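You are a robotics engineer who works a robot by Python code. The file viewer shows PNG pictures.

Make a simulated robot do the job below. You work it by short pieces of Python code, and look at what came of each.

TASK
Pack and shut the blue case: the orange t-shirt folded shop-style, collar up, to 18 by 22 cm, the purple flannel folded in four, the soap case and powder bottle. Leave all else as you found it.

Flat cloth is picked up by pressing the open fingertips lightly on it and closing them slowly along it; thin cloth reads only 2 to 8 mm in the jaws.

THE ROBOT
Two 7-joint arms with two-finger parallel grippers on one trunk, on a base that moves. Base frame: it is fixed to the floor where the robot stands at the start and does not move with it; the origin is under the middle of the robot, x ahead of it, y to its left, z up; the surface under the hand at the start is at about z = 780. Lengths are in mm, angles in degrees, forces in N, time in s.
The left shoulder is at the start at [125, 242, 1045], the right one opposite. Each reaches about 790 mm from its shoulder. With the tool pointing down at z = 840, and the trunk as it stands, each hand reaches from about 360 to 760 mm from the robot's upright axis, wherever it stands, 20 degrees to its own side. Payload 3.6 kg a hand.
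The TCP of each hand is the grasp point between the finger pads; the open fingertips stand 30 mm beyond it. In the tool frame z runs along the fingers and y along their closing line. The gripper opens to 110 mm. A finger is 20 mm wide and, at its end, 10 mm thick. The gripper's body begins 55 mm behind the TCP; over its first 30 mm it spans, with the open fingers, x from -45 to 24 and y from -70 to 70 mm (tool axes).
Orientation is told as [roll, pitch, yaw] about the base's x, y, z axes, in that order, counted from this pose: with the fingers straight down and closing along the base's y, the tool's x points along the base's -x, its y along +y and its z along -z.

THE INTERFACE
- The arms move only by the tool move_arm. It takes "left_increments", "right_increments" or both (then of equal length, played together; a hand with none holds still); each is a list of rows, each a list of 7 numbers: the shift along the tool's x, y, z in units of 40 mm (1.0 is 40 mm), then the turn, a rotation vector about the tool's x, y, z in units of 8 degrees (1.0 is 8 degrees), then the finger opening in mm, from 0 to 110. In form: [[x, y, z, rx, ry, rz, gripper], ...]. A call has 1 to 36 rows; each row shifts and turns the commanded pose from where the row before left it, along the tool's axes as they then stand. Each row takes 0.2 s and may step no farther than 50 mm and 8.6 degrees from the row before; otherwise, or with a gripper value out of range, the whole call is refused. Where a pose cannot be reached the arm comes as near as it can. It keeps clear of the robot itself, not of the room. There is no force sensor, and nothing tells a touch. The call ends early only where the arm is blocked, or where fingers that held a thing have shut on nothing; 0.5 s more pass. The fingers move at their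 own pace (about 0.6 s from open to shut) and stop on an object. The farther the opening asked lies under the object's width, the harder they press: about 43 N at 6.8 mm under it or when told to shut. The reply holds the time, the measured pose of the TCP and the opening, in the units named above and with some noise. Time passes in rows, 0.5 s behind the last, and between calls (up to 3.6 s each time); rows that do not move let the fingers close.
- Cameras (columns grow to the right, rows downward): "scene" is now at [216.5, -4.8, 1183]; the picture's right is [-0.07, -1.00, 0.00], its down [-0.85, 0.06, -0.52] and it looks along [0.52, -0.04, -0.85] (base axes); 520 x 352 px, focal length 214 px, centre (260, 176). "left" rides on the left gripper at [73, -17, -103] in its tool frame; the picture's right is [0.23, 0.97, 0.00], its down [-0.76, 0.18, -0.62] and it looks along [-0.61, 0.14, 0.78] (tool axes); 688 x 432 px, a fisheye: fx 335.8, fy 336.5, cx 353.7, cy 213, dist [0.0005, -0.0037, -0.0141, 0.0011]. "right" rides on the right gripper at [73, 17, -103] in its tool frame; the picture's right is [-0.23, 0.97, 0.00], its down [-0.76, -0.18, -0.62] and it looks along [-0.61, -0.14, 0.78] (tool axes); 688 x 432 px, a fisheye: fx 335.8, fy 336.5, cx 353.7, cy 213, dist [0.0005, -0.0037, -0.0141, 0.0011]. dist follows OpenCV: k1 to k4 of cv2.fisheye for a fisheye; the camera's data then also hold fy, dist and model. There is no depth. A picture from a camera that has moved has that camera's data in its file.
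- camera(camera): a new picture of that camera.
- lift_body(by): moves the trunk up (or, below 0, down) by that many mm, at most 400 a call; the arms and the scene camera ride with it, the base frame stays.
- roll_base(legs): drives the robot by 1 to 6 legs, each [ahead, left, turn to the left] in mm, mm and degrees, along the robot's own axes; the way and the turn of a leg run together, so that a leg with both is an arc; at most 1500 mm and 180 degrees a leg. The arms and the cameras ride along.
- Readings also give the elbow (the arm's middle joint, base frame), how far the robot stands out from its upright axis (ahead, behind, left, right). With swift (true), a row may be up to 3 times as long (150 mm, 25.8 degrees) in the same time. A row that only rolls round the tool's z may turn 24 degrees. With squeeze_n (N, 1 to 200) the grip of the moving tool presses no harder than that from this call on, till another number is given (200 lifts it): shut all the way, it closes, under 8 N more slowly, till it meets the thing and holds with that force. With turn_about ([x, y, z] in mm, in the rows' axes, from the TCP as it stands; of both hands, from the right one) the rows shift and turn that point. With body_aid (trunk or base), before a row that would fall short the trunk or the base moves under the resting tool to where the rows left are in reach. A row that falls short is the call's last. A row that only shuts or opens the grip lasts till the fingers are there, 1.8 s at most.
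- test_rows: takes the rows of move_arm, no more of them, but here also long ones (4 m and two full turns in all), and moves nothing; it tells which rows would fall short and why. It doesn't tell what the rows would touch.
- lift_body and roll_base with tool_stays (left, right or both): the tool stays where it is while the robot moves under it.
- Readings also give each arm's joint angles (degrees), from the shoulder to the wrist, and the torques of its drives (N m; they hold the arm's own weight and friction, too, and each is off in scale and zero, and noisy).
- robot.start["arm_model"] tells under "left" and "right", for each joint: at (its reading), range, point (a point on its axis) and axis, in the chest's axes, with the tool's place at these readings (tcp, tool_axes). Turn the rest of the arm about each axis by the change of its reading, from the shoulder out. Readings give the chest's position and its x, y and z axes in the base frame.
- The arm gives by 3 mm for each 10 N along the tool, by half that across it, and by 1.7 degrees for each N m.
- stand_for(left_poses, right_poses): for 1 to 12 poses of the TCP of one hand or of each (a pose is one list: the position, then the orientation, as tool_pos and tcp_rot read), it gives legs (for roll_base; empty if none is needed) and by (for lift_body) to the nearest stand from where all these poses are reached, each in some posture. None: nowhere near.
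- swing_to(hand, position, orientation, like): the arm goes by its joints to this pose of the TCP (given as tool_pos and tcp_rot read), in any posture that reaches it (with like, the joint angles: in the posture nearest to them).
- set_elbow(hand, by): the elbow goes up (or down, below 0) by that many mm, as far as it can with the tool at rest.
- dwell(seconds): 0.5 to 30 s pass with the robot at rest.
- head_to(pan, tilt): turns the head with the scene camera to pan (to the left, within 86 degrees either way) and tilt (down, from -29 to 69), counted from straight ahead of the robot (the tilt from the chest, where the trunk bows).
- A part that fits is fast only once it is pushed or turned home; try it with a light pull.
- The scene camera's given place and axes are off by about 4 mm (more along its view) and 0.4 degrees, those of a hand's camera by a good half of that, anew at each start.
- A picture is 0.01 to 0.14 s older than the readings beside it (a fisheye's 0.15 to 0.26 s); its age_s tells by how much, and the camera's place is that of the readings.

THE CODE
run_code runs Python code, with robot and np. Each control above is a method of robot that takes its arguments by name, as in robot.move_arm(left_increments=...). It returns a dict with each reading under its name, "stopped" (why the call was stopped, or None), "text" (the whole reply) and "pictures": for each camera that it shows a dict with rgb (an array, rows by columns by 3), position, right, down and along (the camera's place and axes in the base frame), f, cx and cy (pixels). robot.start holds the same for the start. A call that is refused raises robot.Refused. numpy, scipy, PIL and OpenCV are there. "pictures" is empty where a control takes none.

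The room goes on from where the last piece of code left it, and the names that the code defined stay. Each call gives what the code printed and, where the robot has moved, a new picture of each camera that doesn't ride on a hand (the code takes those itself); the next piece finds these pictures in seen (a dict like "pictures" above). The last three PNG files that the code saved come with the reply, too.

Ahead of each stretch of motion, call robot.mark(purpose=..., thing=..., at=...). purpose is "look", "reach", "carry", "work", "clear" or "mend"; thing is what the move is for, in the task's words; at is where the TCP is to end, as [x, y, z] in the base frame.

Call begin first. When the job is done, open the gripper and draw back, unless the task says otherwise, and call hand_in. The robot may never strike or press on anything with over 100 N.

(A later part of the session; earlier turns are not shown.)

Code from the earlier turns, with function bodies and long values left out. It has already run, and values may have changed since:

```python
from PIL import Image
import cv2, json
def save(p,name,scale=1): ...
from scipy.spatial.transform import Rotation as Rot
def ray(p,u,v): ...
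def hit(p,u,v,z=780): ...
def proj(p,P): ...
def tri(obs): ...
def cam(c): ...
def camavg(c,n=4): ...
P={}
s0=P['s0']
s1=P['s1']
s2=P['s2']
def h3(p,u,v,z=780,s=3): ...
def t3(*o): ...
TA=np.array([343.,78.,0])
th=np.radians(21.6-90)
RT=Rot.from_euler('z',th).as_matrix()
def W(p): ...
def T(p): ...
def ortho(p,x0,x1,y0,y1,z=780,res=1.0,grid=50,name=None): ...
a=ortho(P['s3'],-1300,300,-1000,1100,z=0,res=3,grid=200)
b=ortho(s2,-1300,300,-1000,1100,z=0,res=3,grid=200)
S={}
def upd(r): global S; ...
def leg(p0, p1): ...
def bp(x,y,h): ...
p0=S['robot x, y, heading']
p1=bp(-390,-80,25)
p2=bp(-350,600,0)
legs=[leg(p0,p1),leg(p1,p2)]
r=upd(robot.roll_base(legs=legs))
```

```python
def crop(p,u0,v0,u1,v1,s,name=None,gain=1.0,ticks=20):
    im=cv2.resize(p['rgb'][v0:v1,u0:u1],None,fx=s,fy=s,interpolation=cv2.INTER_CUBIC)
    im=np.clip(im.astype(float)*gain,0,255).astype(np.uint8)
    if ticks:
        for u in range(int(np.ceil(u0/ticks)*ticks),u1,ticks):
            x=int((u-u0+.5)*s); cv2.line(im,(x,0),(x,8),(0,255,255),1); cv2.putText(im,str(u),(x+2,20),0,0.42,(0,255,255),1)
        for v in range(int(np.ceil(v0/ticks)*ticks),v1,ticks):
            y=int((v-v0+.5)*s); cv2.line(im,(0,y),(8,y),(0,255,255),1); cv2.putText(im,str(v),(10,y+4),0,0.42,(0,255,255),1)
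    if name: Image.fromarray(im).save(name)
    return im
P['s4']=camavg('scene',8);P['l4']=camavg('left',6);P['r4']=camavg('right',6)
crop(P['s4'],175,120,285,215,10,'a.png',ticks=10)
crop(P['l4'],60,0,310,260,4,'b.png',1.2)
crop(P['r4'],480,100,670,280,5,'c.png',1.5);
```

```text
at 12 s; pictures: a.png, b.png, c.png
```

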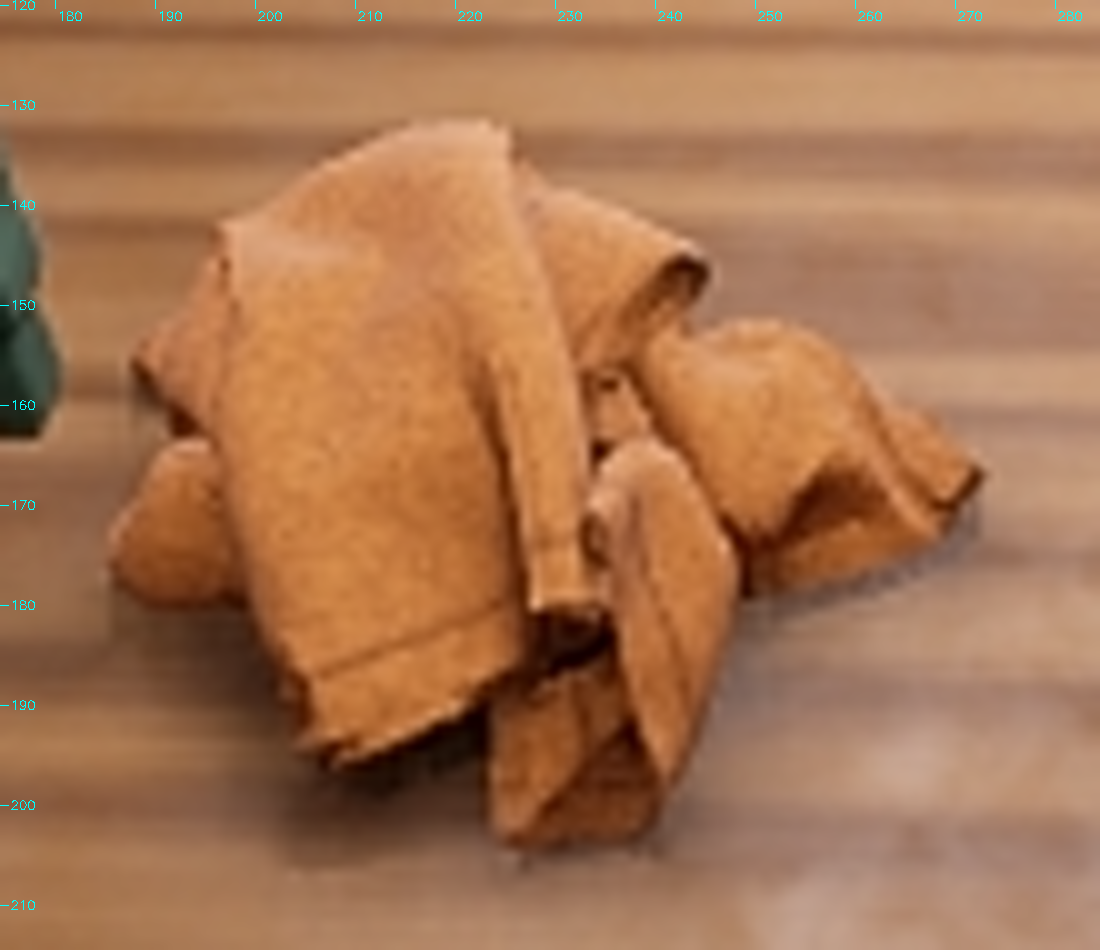

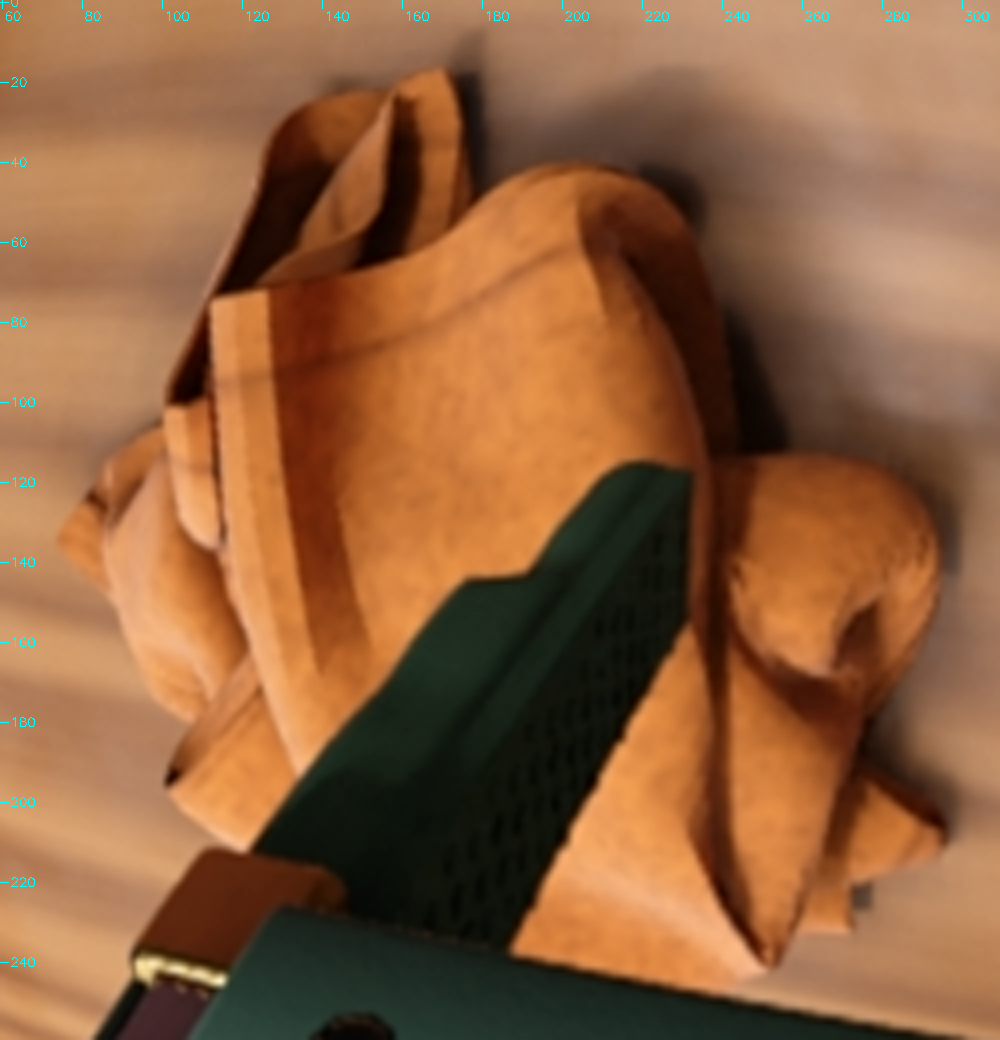

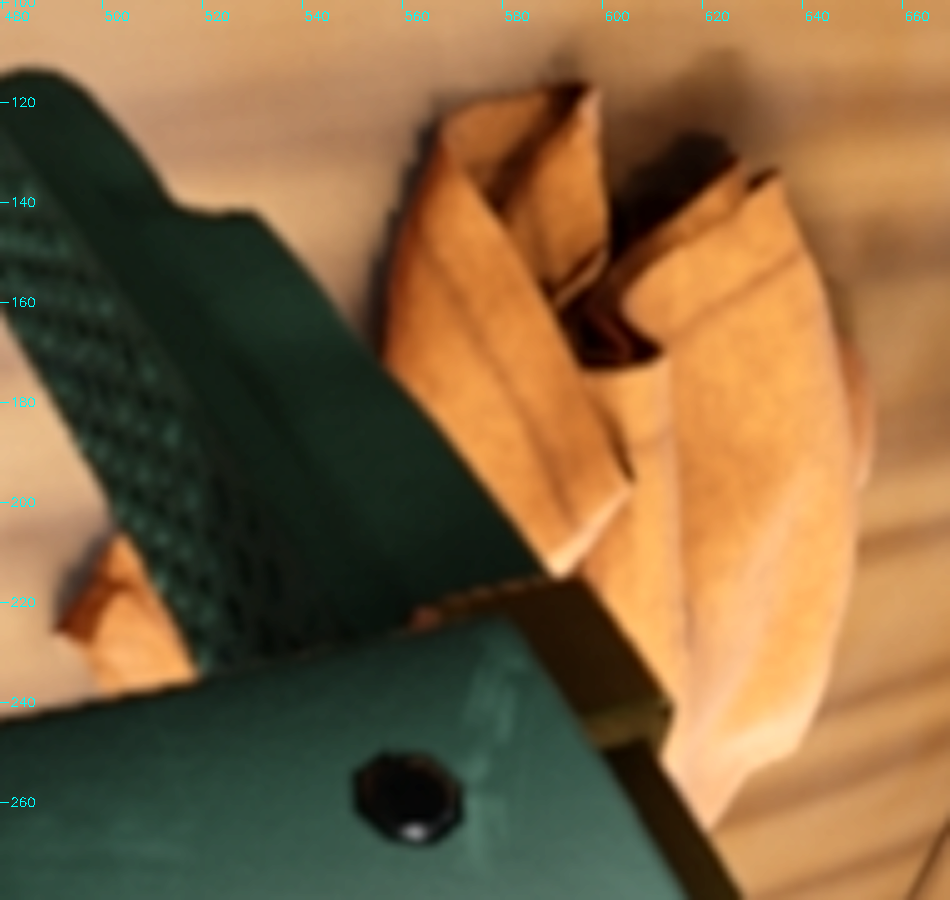

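```python
def tt(*o):
    X,e=tri(o); return np.round(T(X),1),e
s4,l4,r4=P['s4'],P['l4'],P['r4']
print('pleat corner',tt((s4,228,180.5),(l4,126,72),(r4,612,171.5)))
print('pleat corner2',tt((s4,233,180),(l4,112,74),(r4,603,173)))
print('flap left',tt((s4,206,194),(l4,205,42),(r4,635,134)))
print('low tip',tt((s4,224.5,204),(l4,170,17),(r4,597,116)))
print('right tip',tt((s4,273,167),(l4,74,134),(r4,491,226)))
print('far left corner',tt((s4,196.5,142.5),(l4,251,241),(r4,638,250)))
print('left tip',tt((s4,188,156),(l4,295,208)))
print('fold2',tt((s4,233.5,170),(l4,101,101),(r4,606,196)))
print('bottle top',tt((s4,301.5,69.5),(s0,350.7,16.5)), 'soap',tt((s4,224,100),(s0,280,10)))
ortho(s4,-50,750,-50,1100,name='c.png');
```

```text
pleat corner (array([163.6, 674.3, 836.8]), [2.6, 1.6, 2.7])
pleat corner2 (array([164.1, 663. , 837.7]), [2.2, 0.9, 1.8])
flap left (array([145.8, 723.2, 811.4]), [2.1, 1.2, 1.8])
low tip (array([132.7, 683.7, 791.5]), [1.9, 1.1, 1.8])
right tip (array([241.8, 570.5, 794. ]), [1.6, 1.5, 0.7])
far left corner (array([299.5, 770.5, 827.9]), [4.5, 2.3, 4.1])
left tip (array([299.3, 803.1, 773.7]), [0.8, 0.8])
fold2 (array([179.3, 661.6, 851.2]), [1.6, 1.0, 1.2])
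bottle top (array([648.8, 454.8, 858.4]), [1.5, 1.5]) soap (array([536.7, 723.6, 805. ]), [0.1, 0.1])
at 12 s; pictures: c.png
```

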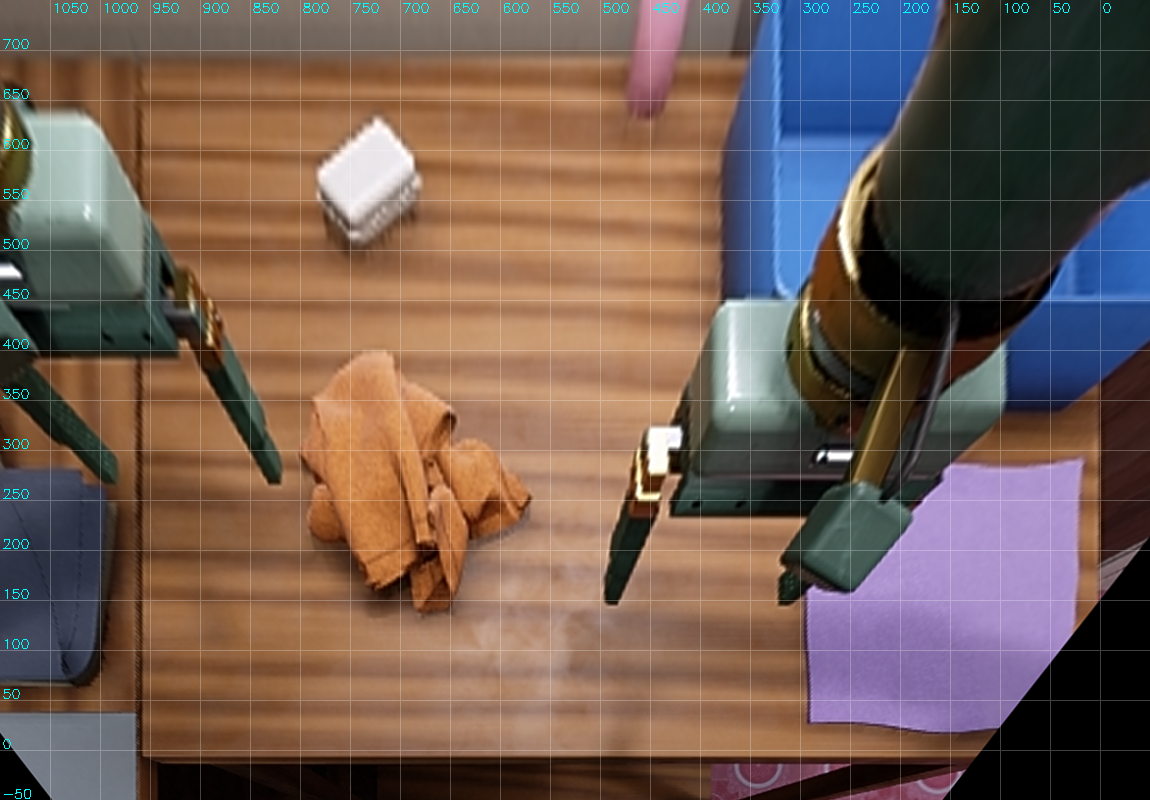

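```python
from scipy.spatial.transform import Slerp
R0=np.diag([-1.,1,-1])
def RR(yaw=0,pitch=0,roll=0,spin=0):
    # table-frame tool rotation; pitch>0 : fingers point forward (along the yaw heading); roll>0: fingers point to the left; spin about tool z first (as yaw)
    return Rot.from_euler('z',yaw,degrees=True).as_matrix()@Rot.from_euler('y',-pitch,degrees=True).as_matrix()@Rot.from_euler('x',roll,degrees=True).as_matrix()@Rot.from_euler('z',spin,degrees=True).as_matrix()@R0
def meas(h):
    return T(S[h+'_tool_pos']), RT.T@Rot.from_euler('xyz',S[h+'_tcp_rot'],degrees=True).as_matrix()@R0
def basepose(p,R):
    return [float(v) for v in W(p)]+[float(v) for v in Rot.from_matrix(RT@R@R0.T).as_euler('xyz',degrees=True)]
CMD={}; GR={'left':110,'right':110}
def sync(hs=('left','right')):
    for h in hs: CMD[h]=meas(h)
sync()
def plan(L=None,Rr=None,step=42,astep=7.5,smooth=False):
    # waypoints: (p,R,g[,nrows]); None keeps
    hs={h:w for h,w in(('left',L),('right',Rr)) if w}
    n=len(next(iter(hs.values())))
    cur={h:(CMD[h][0].copy(),CMD[h][1].copy(),GR[h]) for h in hs}
    out={h:[] for h in hs}
    for i in range(n):
        tg={};k=1
        for h in hs:
            w=hs[h][i]
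            if w is None: w=(None,None,None)
            p=cur[h][0] if w[0] is None else np.array(w[0],float); R=cur[h][1] if w[1] is None else w[1]; g=cur[h][2] if w[2] is None else w[2]
            tg[h]=(p,R,g)
            k=max(k,int(np.ceil(np.linalg.norm(p-cur[h][0])/step-1e-6)),int(np.ceil(np.degrees(Rot.from_matrix(cur[h][1].T@R).magnitude())/astep-1e-6)),w[3] if len(w)>3 else 1)
        for h in hs:
            p0,Ra,g0=cur[h]; p,R,g=tg[h]; rv=Rot.from_matrix(Ra.T@R).as_rotvec()
            for j in range(1,k+1):
                t=j/k; gg=g0+(g-g0)*t
                if abs(g-g0)/k<3 or min(g,g0)<12 and k<3: gg=g
                out[h].append((p0+(p-p0)*t,Ra@Rot.from_rotvec(rv*t).as_matrix(),gg))
            cur[h]=tg[h]
    if smooth:
        for h in hs:
            ps=np.array([CMD[h][0]]+[o[0] for o in out[h]])
            for _ in range(int(smooth)): ps[1:-1]=.25*ps[:-2]+.5*ps[1:-1]+.25*ps[2:]
            out[h]=[(ps[i+1],o[1],o[2]) for i,o in enumerate(out[h])]
    return out
def torows(h,seq,start=None):
    p,R=start or CMD[h]; rows=[]
    for q,Q,g in seq:
        rows.append([float(v) for v in list(R.T@(q-p)/40)+list(np.degrees(Rot.from_matrix(R.T@Q).as_rotvec())/8)+[np.clip(g,0,110)]]); p,R=q,Q
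    return rows
def stat():
    for h in('left','right'):
        p,R=meas(h); print(h,np.round(p,1),'err',np.round(p-CMD[h][0],1),round(np.degrees(Rot.from_matrix(R.T@CMD[h][1]).magnitude()),1),'gap',S[h+'_finger_gap'],'q',S[h+'_joint angles'],'elb',np.round(T(S[h+'_elbow'])))
    print('t',S['clock'],'chest',np.round(T(S['chest position'])),'trunk',S['trunk travel left (down, up)'])
def run(out,quiet=False,**kw):
    n=len(next(iter(out.values()))); i=0; nch=int(np.ceil(n/36)); sz=int(np.ceil(n/nch))
    while i<n:
        a={h+'_increments':torows(h,out[h][i:i+sz]) for h in out}
        r=upd(robot.move_arm(**a,**kw))
        for h in out:
            q=out[h][min(i+sz,n)-1]; CMD[h]=(q[0].copy(),q[1].copy()); GR[h]=q[2]
        if r['stopped'] or any(np.linalg.norm(meas(h)[0]-CMD[h][0])>15 for h in out):
            print(r['text']); stat(); sync(list(out)); raise RuntimeError('move ended short')
        i+=sz
    if not quiet: stat()
    return r
def test(out):
    n=len(next(iter(out.values()))); k=int(np.ceil(n/36))
    o={h:(out[h][::-1][::k])[::-1] for h in out}
    r=robot.test_rows(**{h+'_increments':torows(h,o[h]) for h in o}); print(r['text'][:900]); return r
def go(L=None,Rr=None,step=42,astep=7.5,smooth=False,quiet=False,**kw): return run(plan(L,Rr,step,astep,smooth),quiet,**kw)
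def mark(purpose,thing,p): robot.mark(purpose=purpose,thing=thing,at=[round(float(v),1) for v in W(p)])
upd(robot.camera(camera='scene')) if False else None
stat()
o=plan([([150,716,905],RR(0,0),70)])
test(o)
mark('reach','orange t-shirt',[160,716,825])
run(o)
P['l5']=camavg('left',4); save(P['l5'],'a.png',2)
```

```text
left [168.4 831.  923.5] err [0. 0. 0.] 0.0 gap 110.1 q [112.1, 49.1, -83.4, 108.4, 138.7, -122.5, 102.8] elb [1.000e+00 1.062e+03 1.067e+03]
right [ 74.3 464.6 937.8] err [0. 0. 0.] 0.0 gap 110.1 q [112.7, 40.2, -78.8, 125.7, -120.7, 123.3, -135.8] elb [  29.  182. 1075.]
t 12.5 chest [-243.  605. 1050.] trunk [-164.0, 599.0]
every row is in reach
left [149.2 715.3 906. ] err [-0.8 -0.7  1. ] 0.4 gap 69.9 q [112.0, 32.2, -86.2, 108.3, 135.1, -116.9, 115.6] elb [  54.  986. 1070.]
right [ 74.3 463.6 937.6] err [-0.1 -0.9 -0.2] 0.1 gap 110.1 q [112.7, 40.2, -78.7, 125.7, -120.7, 123.3, -135.8] elb [  29.  182. 1075.]
t 14.1 chest [-243.  604. 1050.] trunk [-164.0, 599.0]
at 14 s; pictures: scene, a.png
```

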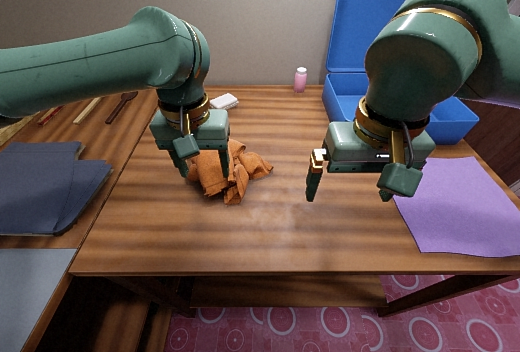

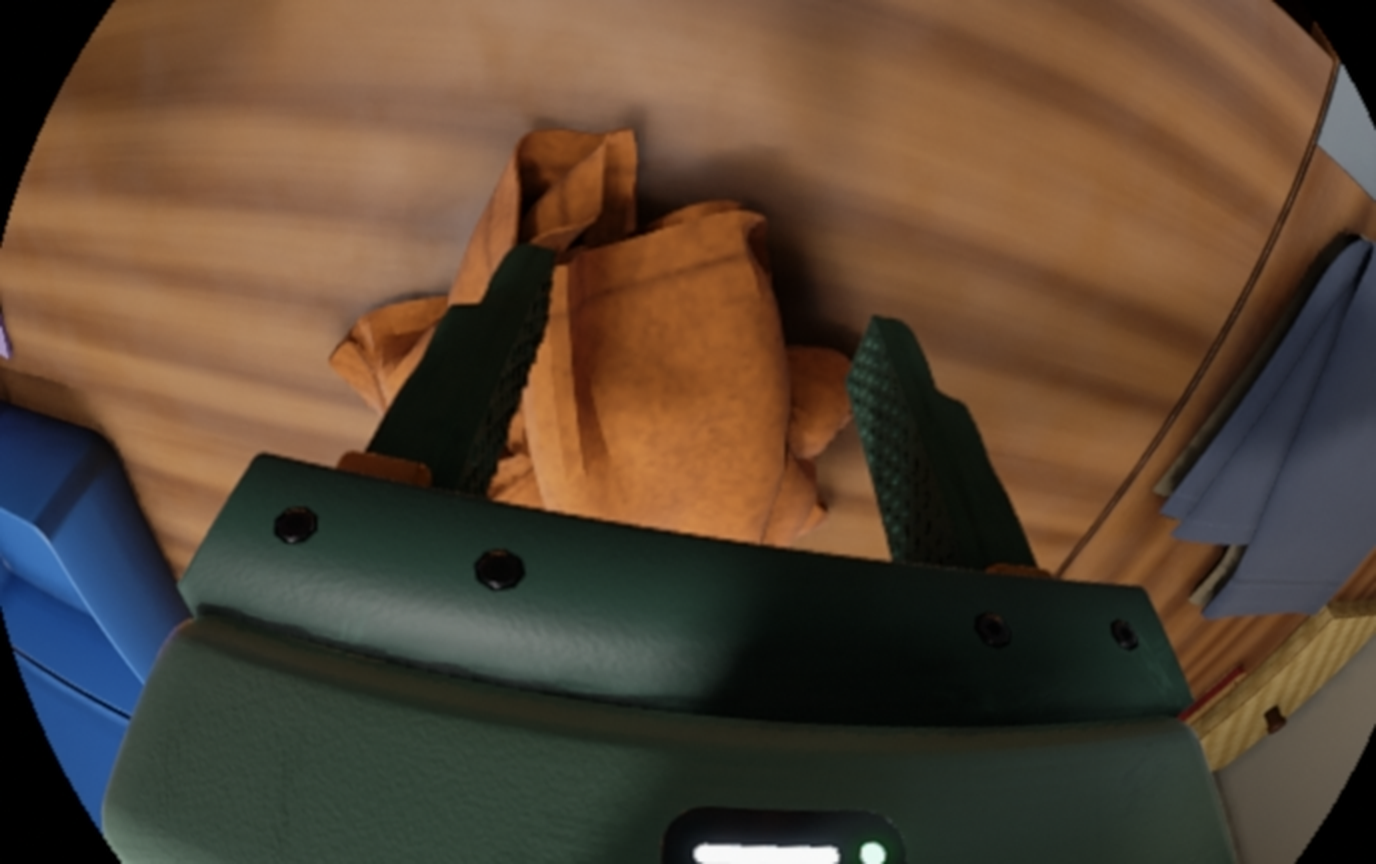

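```python
P['l5']=camavg('left',8)
crop(P['l5'],200,50,420,280,5,'a.png',1.4)
crop(P['l4'],65,10,185,200,6,'b.png',1.2)
crop(P['r4'],550,105,660,270,7,'c.png',1.15);
```

```text
at 14 s; pictures: a.png, b.png, c.png
```

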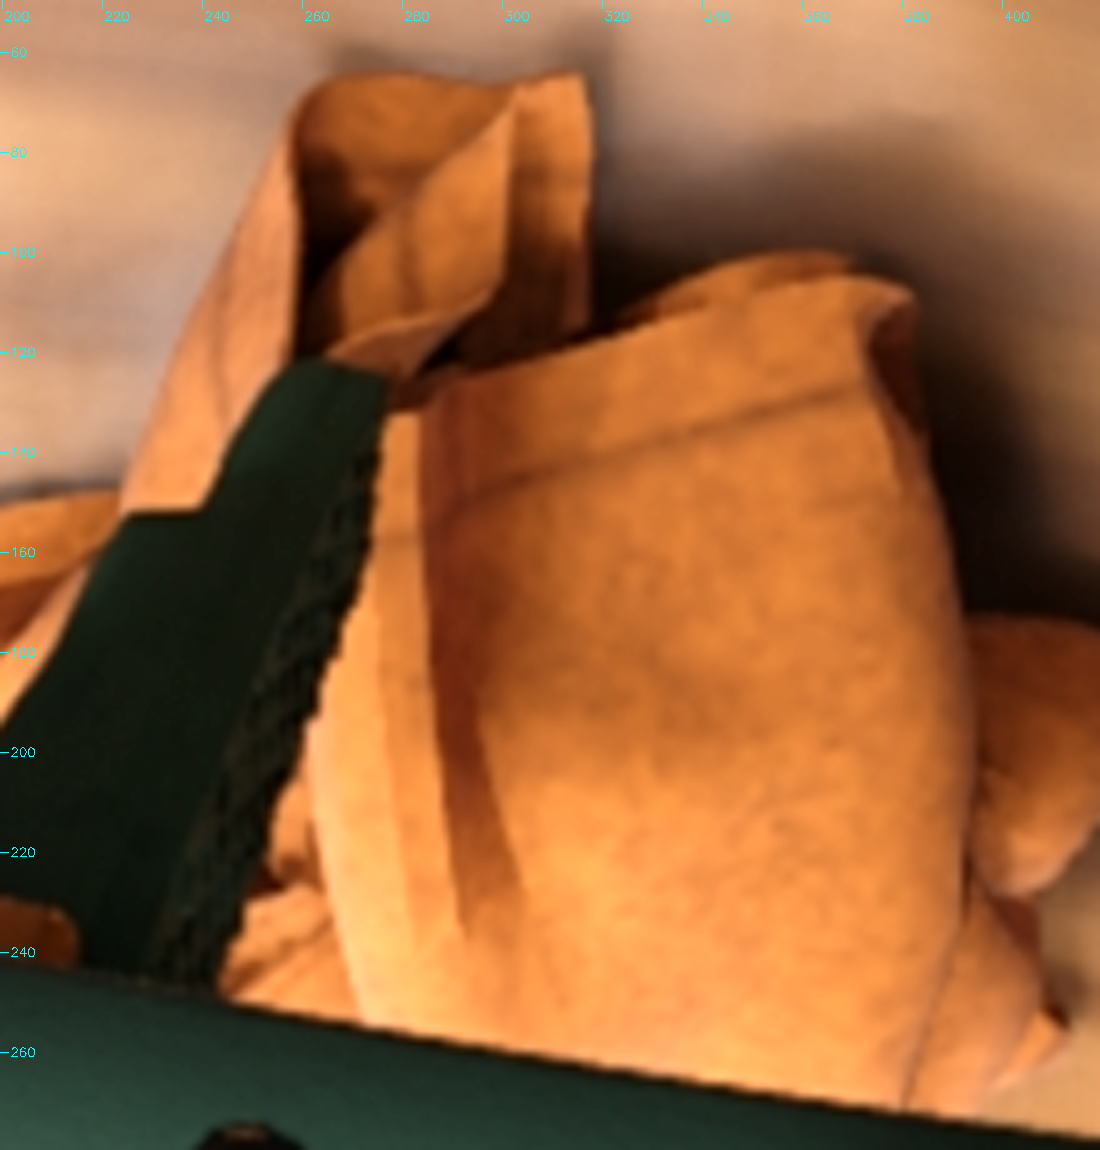

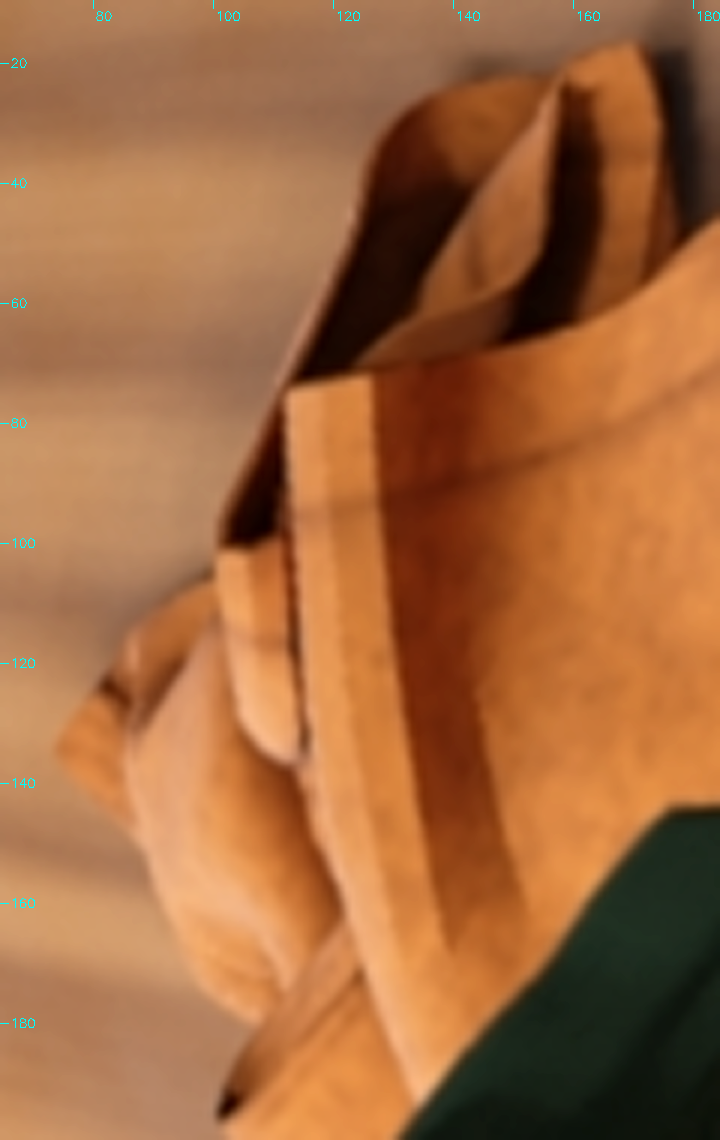

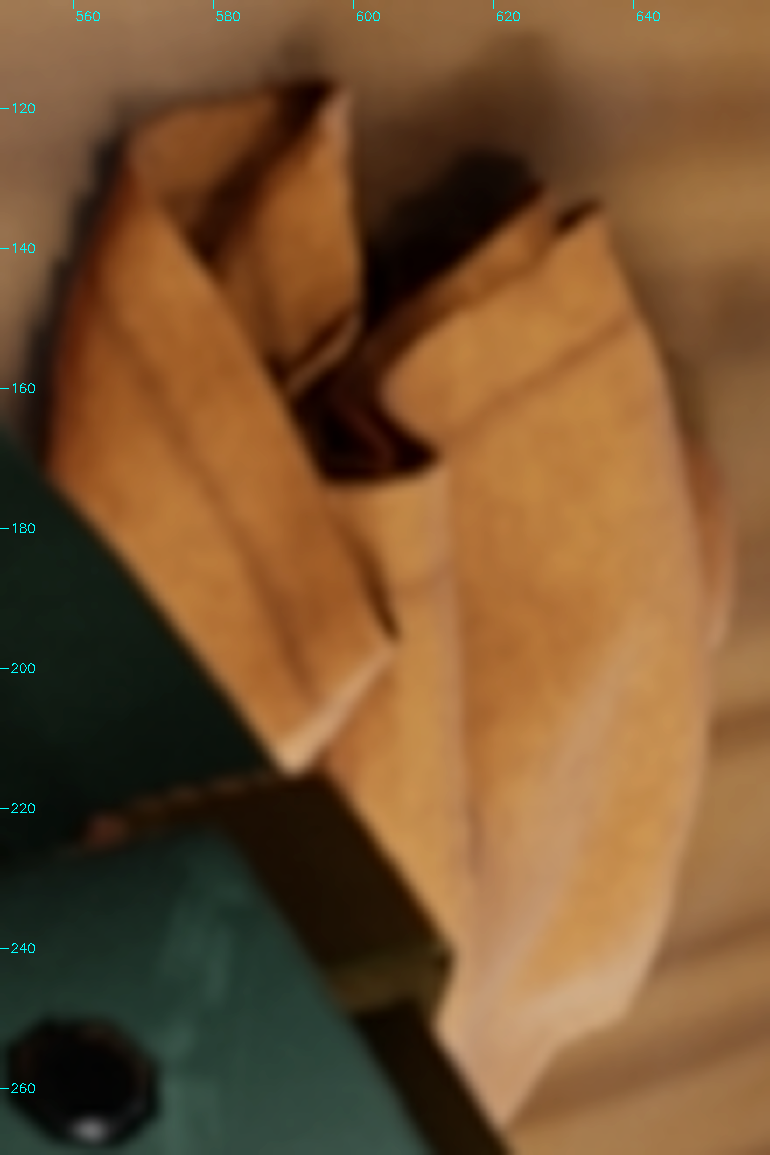

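```python
l5=P['l5']
print(tt((l5,382,109),(s4,206,194),(r4,635,134)),tt((l5,369,101),(r4,627,131)),tt((l5,283,132),(l4,126,72)),tt((l5,316,65),(l4,170,17)))
mark('reach','orange t-shirt',[160,722,818])
go([([160,722,860],None,56),([160,722,818],None,56,3),(None,None,30,3),(None,None,0,2)])
P['l6']=cam('left'); save(P['l6'],'a.png',2)
```

```text
(array([148.3, 728.2, 807.4]), [5.3, 5.7, 1.5]) (array([148.4, 724.6, 799.3]), [1.9, 1.9]) (array([162. , 677.3, 838. ]), [0.4, 0.4]) (array([131.4, 686.6, 794.4]), [0.4, 0.4])
left [159.1 721.5 818.7] err [-0.9 -0.5  0.7] 0.3 gap 5.7 q [99.9, 32.9, -87.5, 107.0, 119.3, -110.4, 109.6] elb [  52.  989. 1010.]
right [ 74.3 463.7 937.6] err [-0.  -0.9 -0.2] 0.1 gap 110.1 q [112.7, 40.2, -78.7, 125.7, -120.7, 123.3, -135.8] elb [  29.  182. 1075.]
t 22.2 chest [-243.  604. 1050.] trunk [-164.0, 599.0]
at 22 s; pictures: scene, a.png
```

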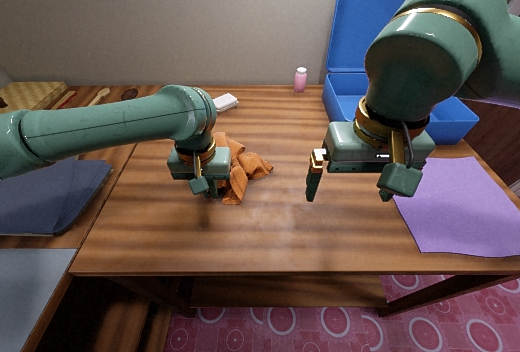

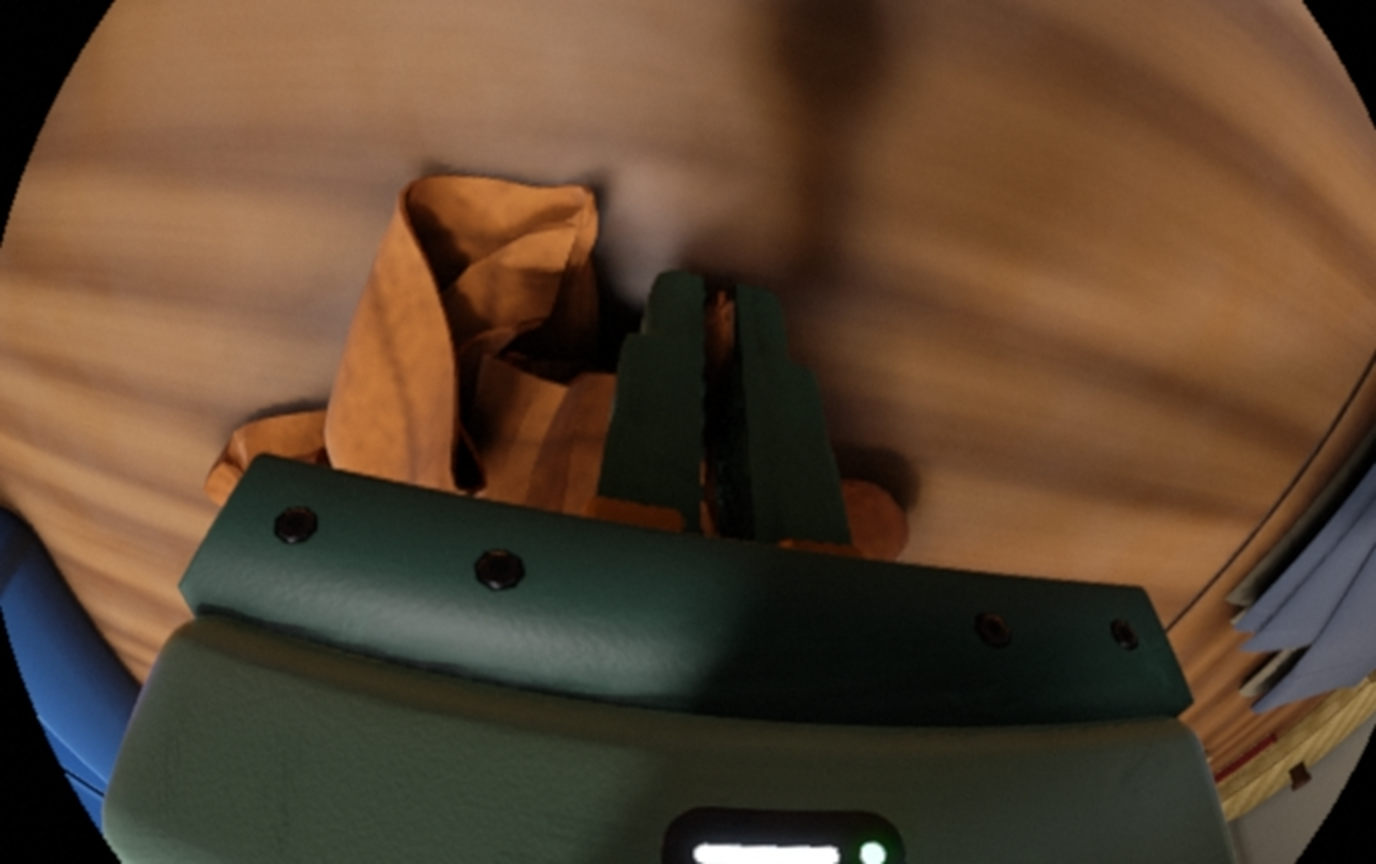

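```python
for R in [RR(0,0),RR(0,45),RR(-30,60),RR(0,30,-40)]:
    o=plan([([215,710,1250],R,0)]); test(o)
```

```text
left hand would fall short: row 7, 8, 9, 10, 11 (row 7: joint 5 at its end (1 is at the shoulder); short by 8.0 mm and 0.0 degrees; the last pose is in reach with the trunk moved by 50.0 mm; with body_aid the robot looks for a place from which the rows are in reach)
every row is in reach
every row is in reach
every row is in reach
at 22 s; pictures: scene
```

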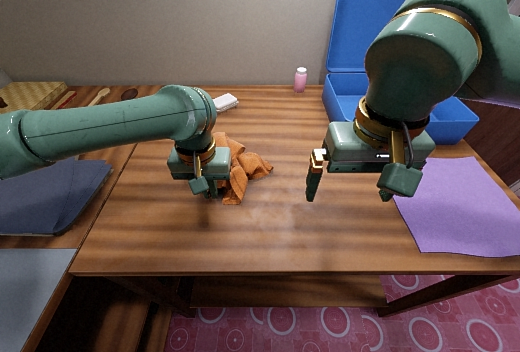

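```python
mark('work','orange t-shirt',[215,710,1290])
o=plan([([215,710,1290],RR(-10,55),0)],step=36); run(o)
upd(robot.head_to(pan=5,tilt=22))
P['s7']=camavg('scene',4); save(P['s7'],'a.png',3)
P['r7']=cam('right'); P['l7']=cam('left'); save(P['l7'],'b.png',1.5); save(P['r7'],'c.png',1.5)
```

```text
left [ 213.6  708.6 1291.2] err [-1.4 -1.4  1.2] 0.3 gap 5.4 q [140.2, 25.1, -63.2, 89.3, 116.7, -123.3, 94.9] elb [  14.  954. 1216.]
right [ 74.2 463.7 937.6] err [-0.1 -0.8 -0.2] 0.1 gap 110.1 q [112.6, 40.2, -78.8, 125.7, -120.8, 123.2, -135.8] elb [  29.  182. 1075.]
t 25.4 chest [-244.  604. 1050.] trunk [-164.0, 599.0]
at 29 s; pictures: scene, a.png, b.png, c.png
```

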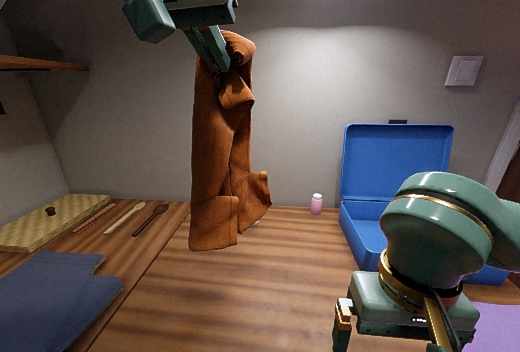

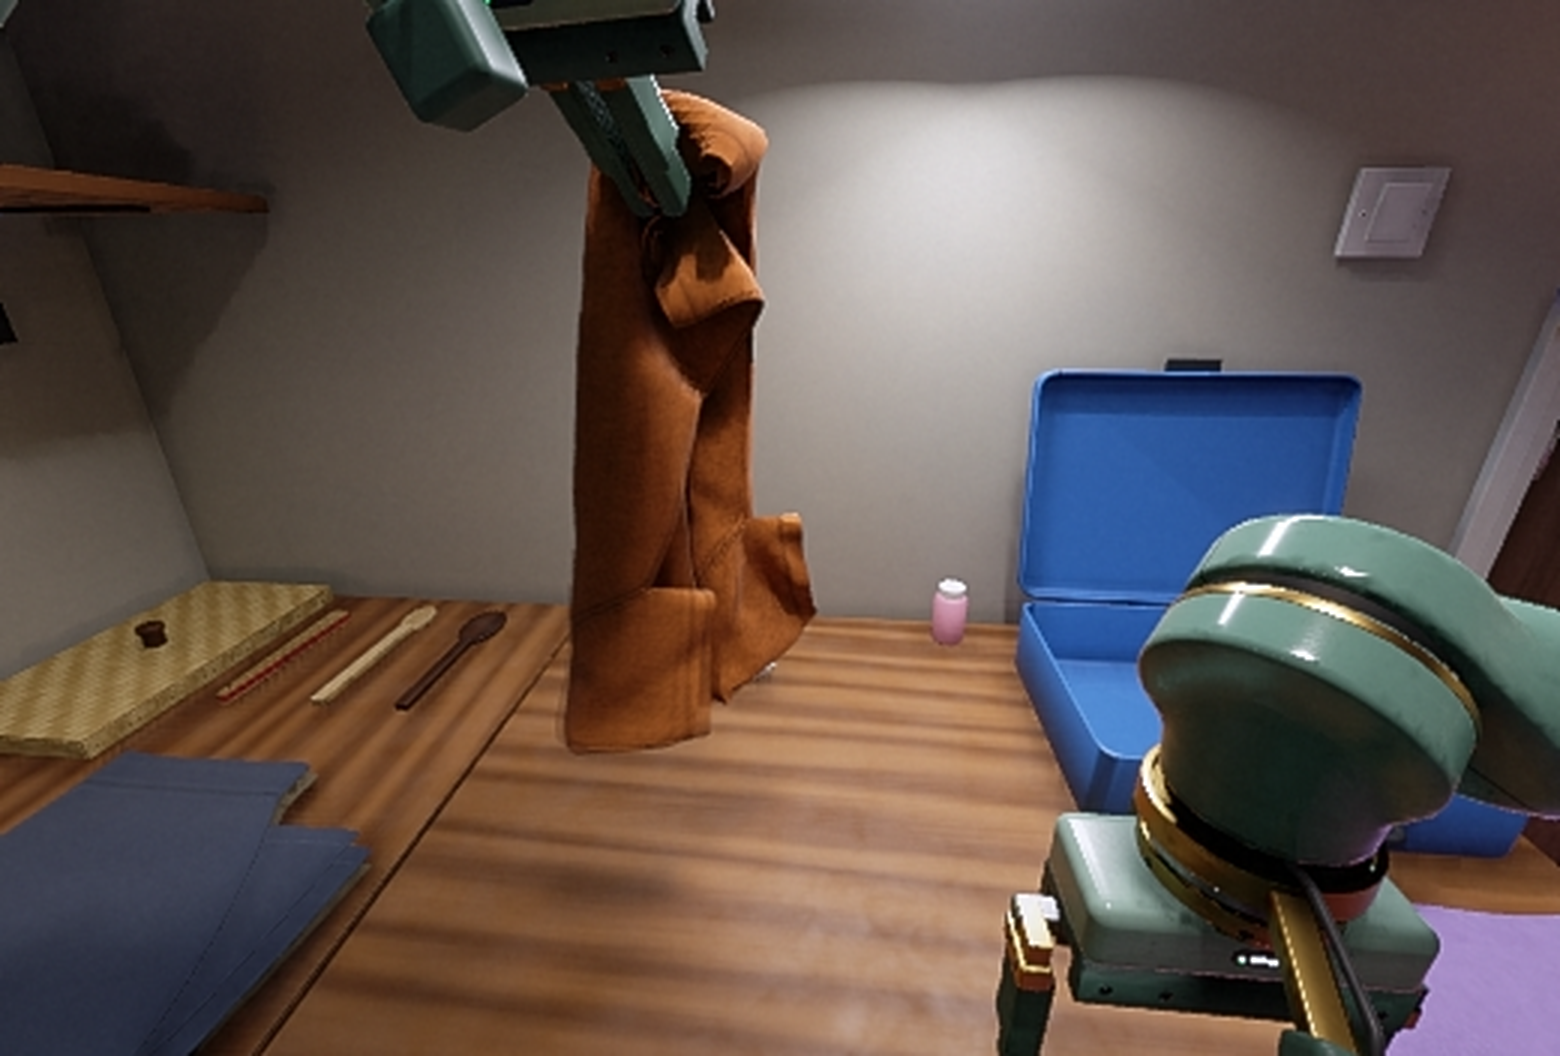

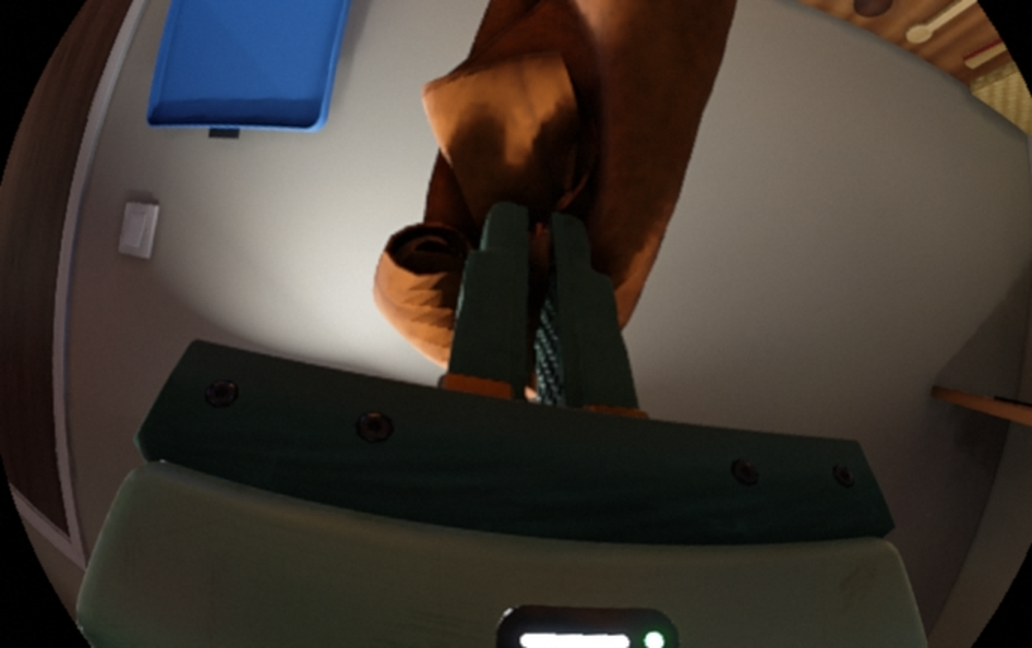

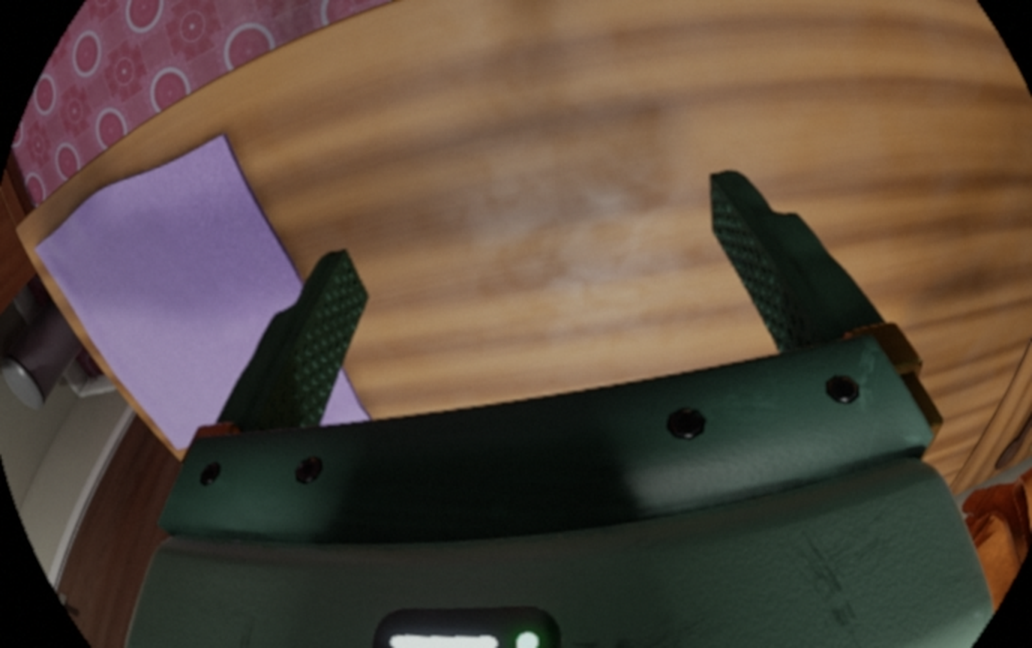

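```python
P['s7']=camavg('scene',10); P['l7']=camavg('left',6)
crop(P['s7'],170,15,290,145,8,'a.png',1.8,10)
crop(P['s7'],170,130,290,260,8,'b.png',1.8,10)
crop(P['l7'],230,0,500,280,4,'c.png',2);
```

```text
at 29 s; pictures: a.png, b.png, c.png
```

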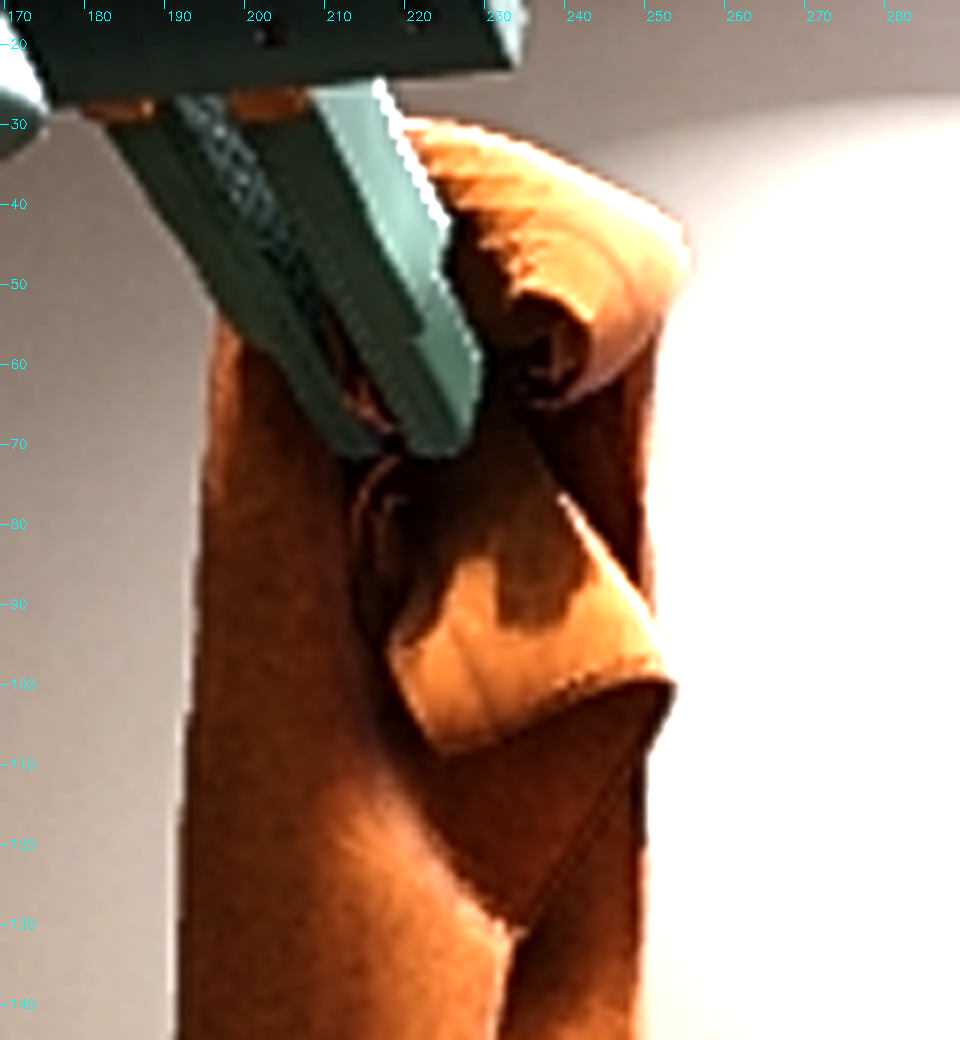

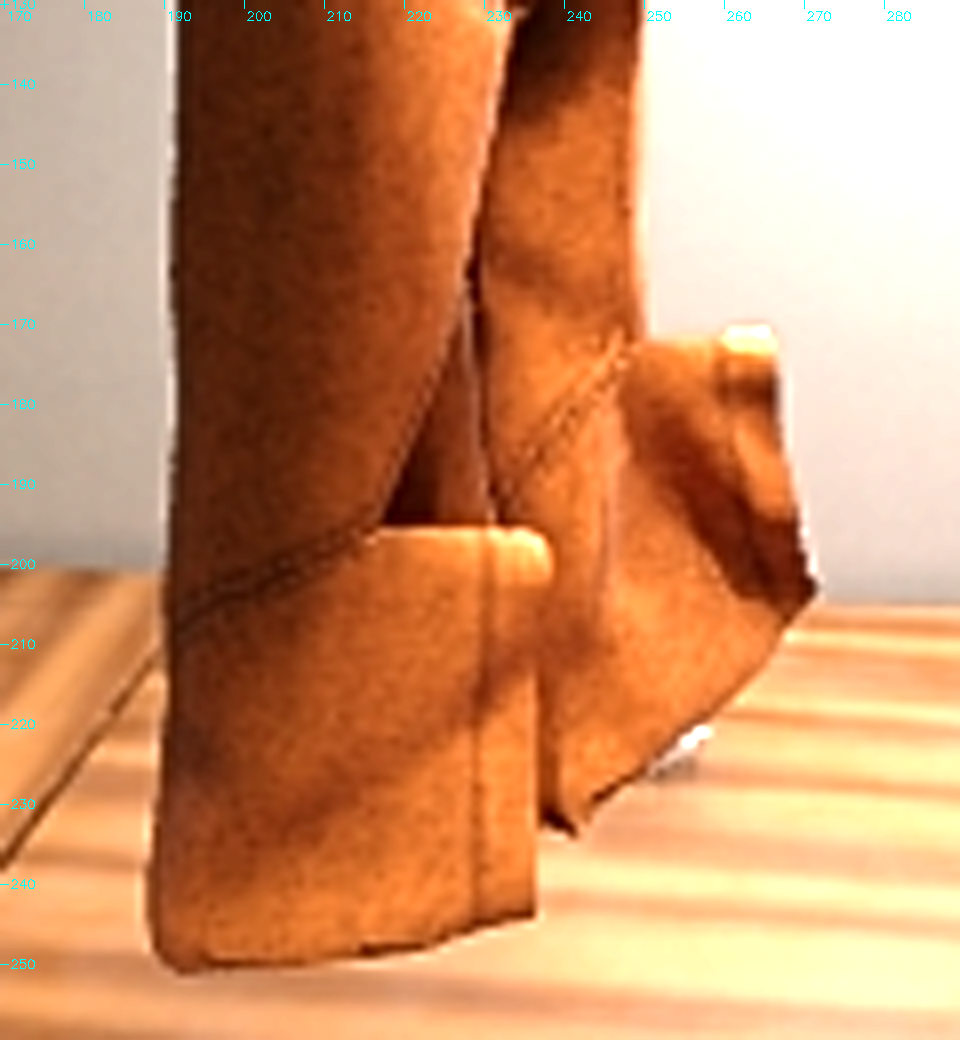

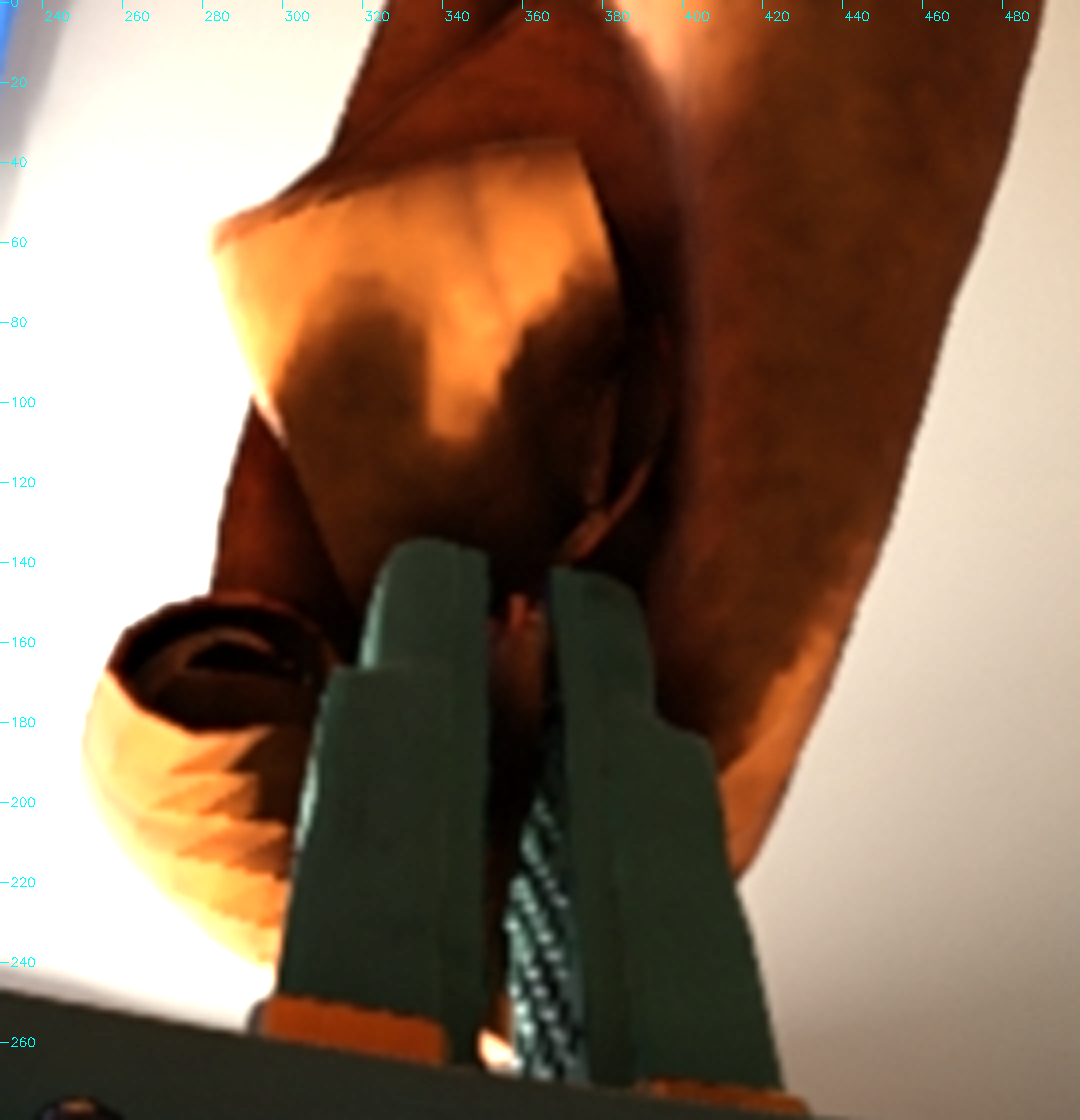

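```python
s7,l7,r7=P['s7'],P['l7'],P['r7']
print('corner',tt((s7,225,108),(l7,373,37)))
print('fold',tt((s7,253.5,100),(l7,282,58)))
print('hem',tt((s7,218,96),(l7,384,72)))
print('seam fold',tt((s7,235,130),(l7,368,0)))
print('roll',tt((s7,243,58),(l7,256,165)))
print('cams',T(s7['position']),T(l7['position']),T(r7['position']))
crop(r7,610,290,688,432,6,'a.png',2);
for u,v in [(193,251),(236,244),(238,197),(266,170),(271,203),(241,233)]:
    d=RT.T@ray(s7,u,v); o=T(s7['position']); print(u,v,[np.round(o+d*(x-o[0])/d[0]) for x in (200,260,320)])
```

```text
corner (array([ 246.3,  700.5, 1208.8]), [1.7, 1.7])
fold (array([ 258. ,  653.7, 1221.8]), [0.2, 0.2])
hem (array([ 245.6,  709.9, 1227.4]), [1.0, 1.0])
seam fold (array([ 271.4,  690.8, 1169.3]), [1.7, 1.7])
roll (array([ 229.3,  663.9, 1281.6]), [3.0, 3.0])
cams [-109.3707544   611.50402131 1237.        ] [  86.60789095  713.41609403 1290.1       ] [9.44039947e-01 4.81570014e+02 1.04000000e+03]
193 251 [array([200., 765., 954.]), array([260., 795., 900.]), array([320., 825., 845.])]
236 244 [array([200., 682., 977.]), array([260., 696., 926.]), array([320., 709., 876.])]
238 197 [array([ 200.,  675., 1073.]), array([ 260.,  687., 1041.]), array([ 320.,  699., 1010.])]
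266 170 [array([ 200.,  629., 1122.]), array([ 260.,  632., 1100.]), array([ 320.,  636., 1077.])]
271 203 [array([ 200.,  620., 1065.]), array([ 260.,  622., 1031.]), array([320., 623., 998.])]
241 233 [array([ 200.,  672., 1002.]), array([260., 684., 956.]), array([320., 695., 910.])]
at 29 s; pictures: a.png
```

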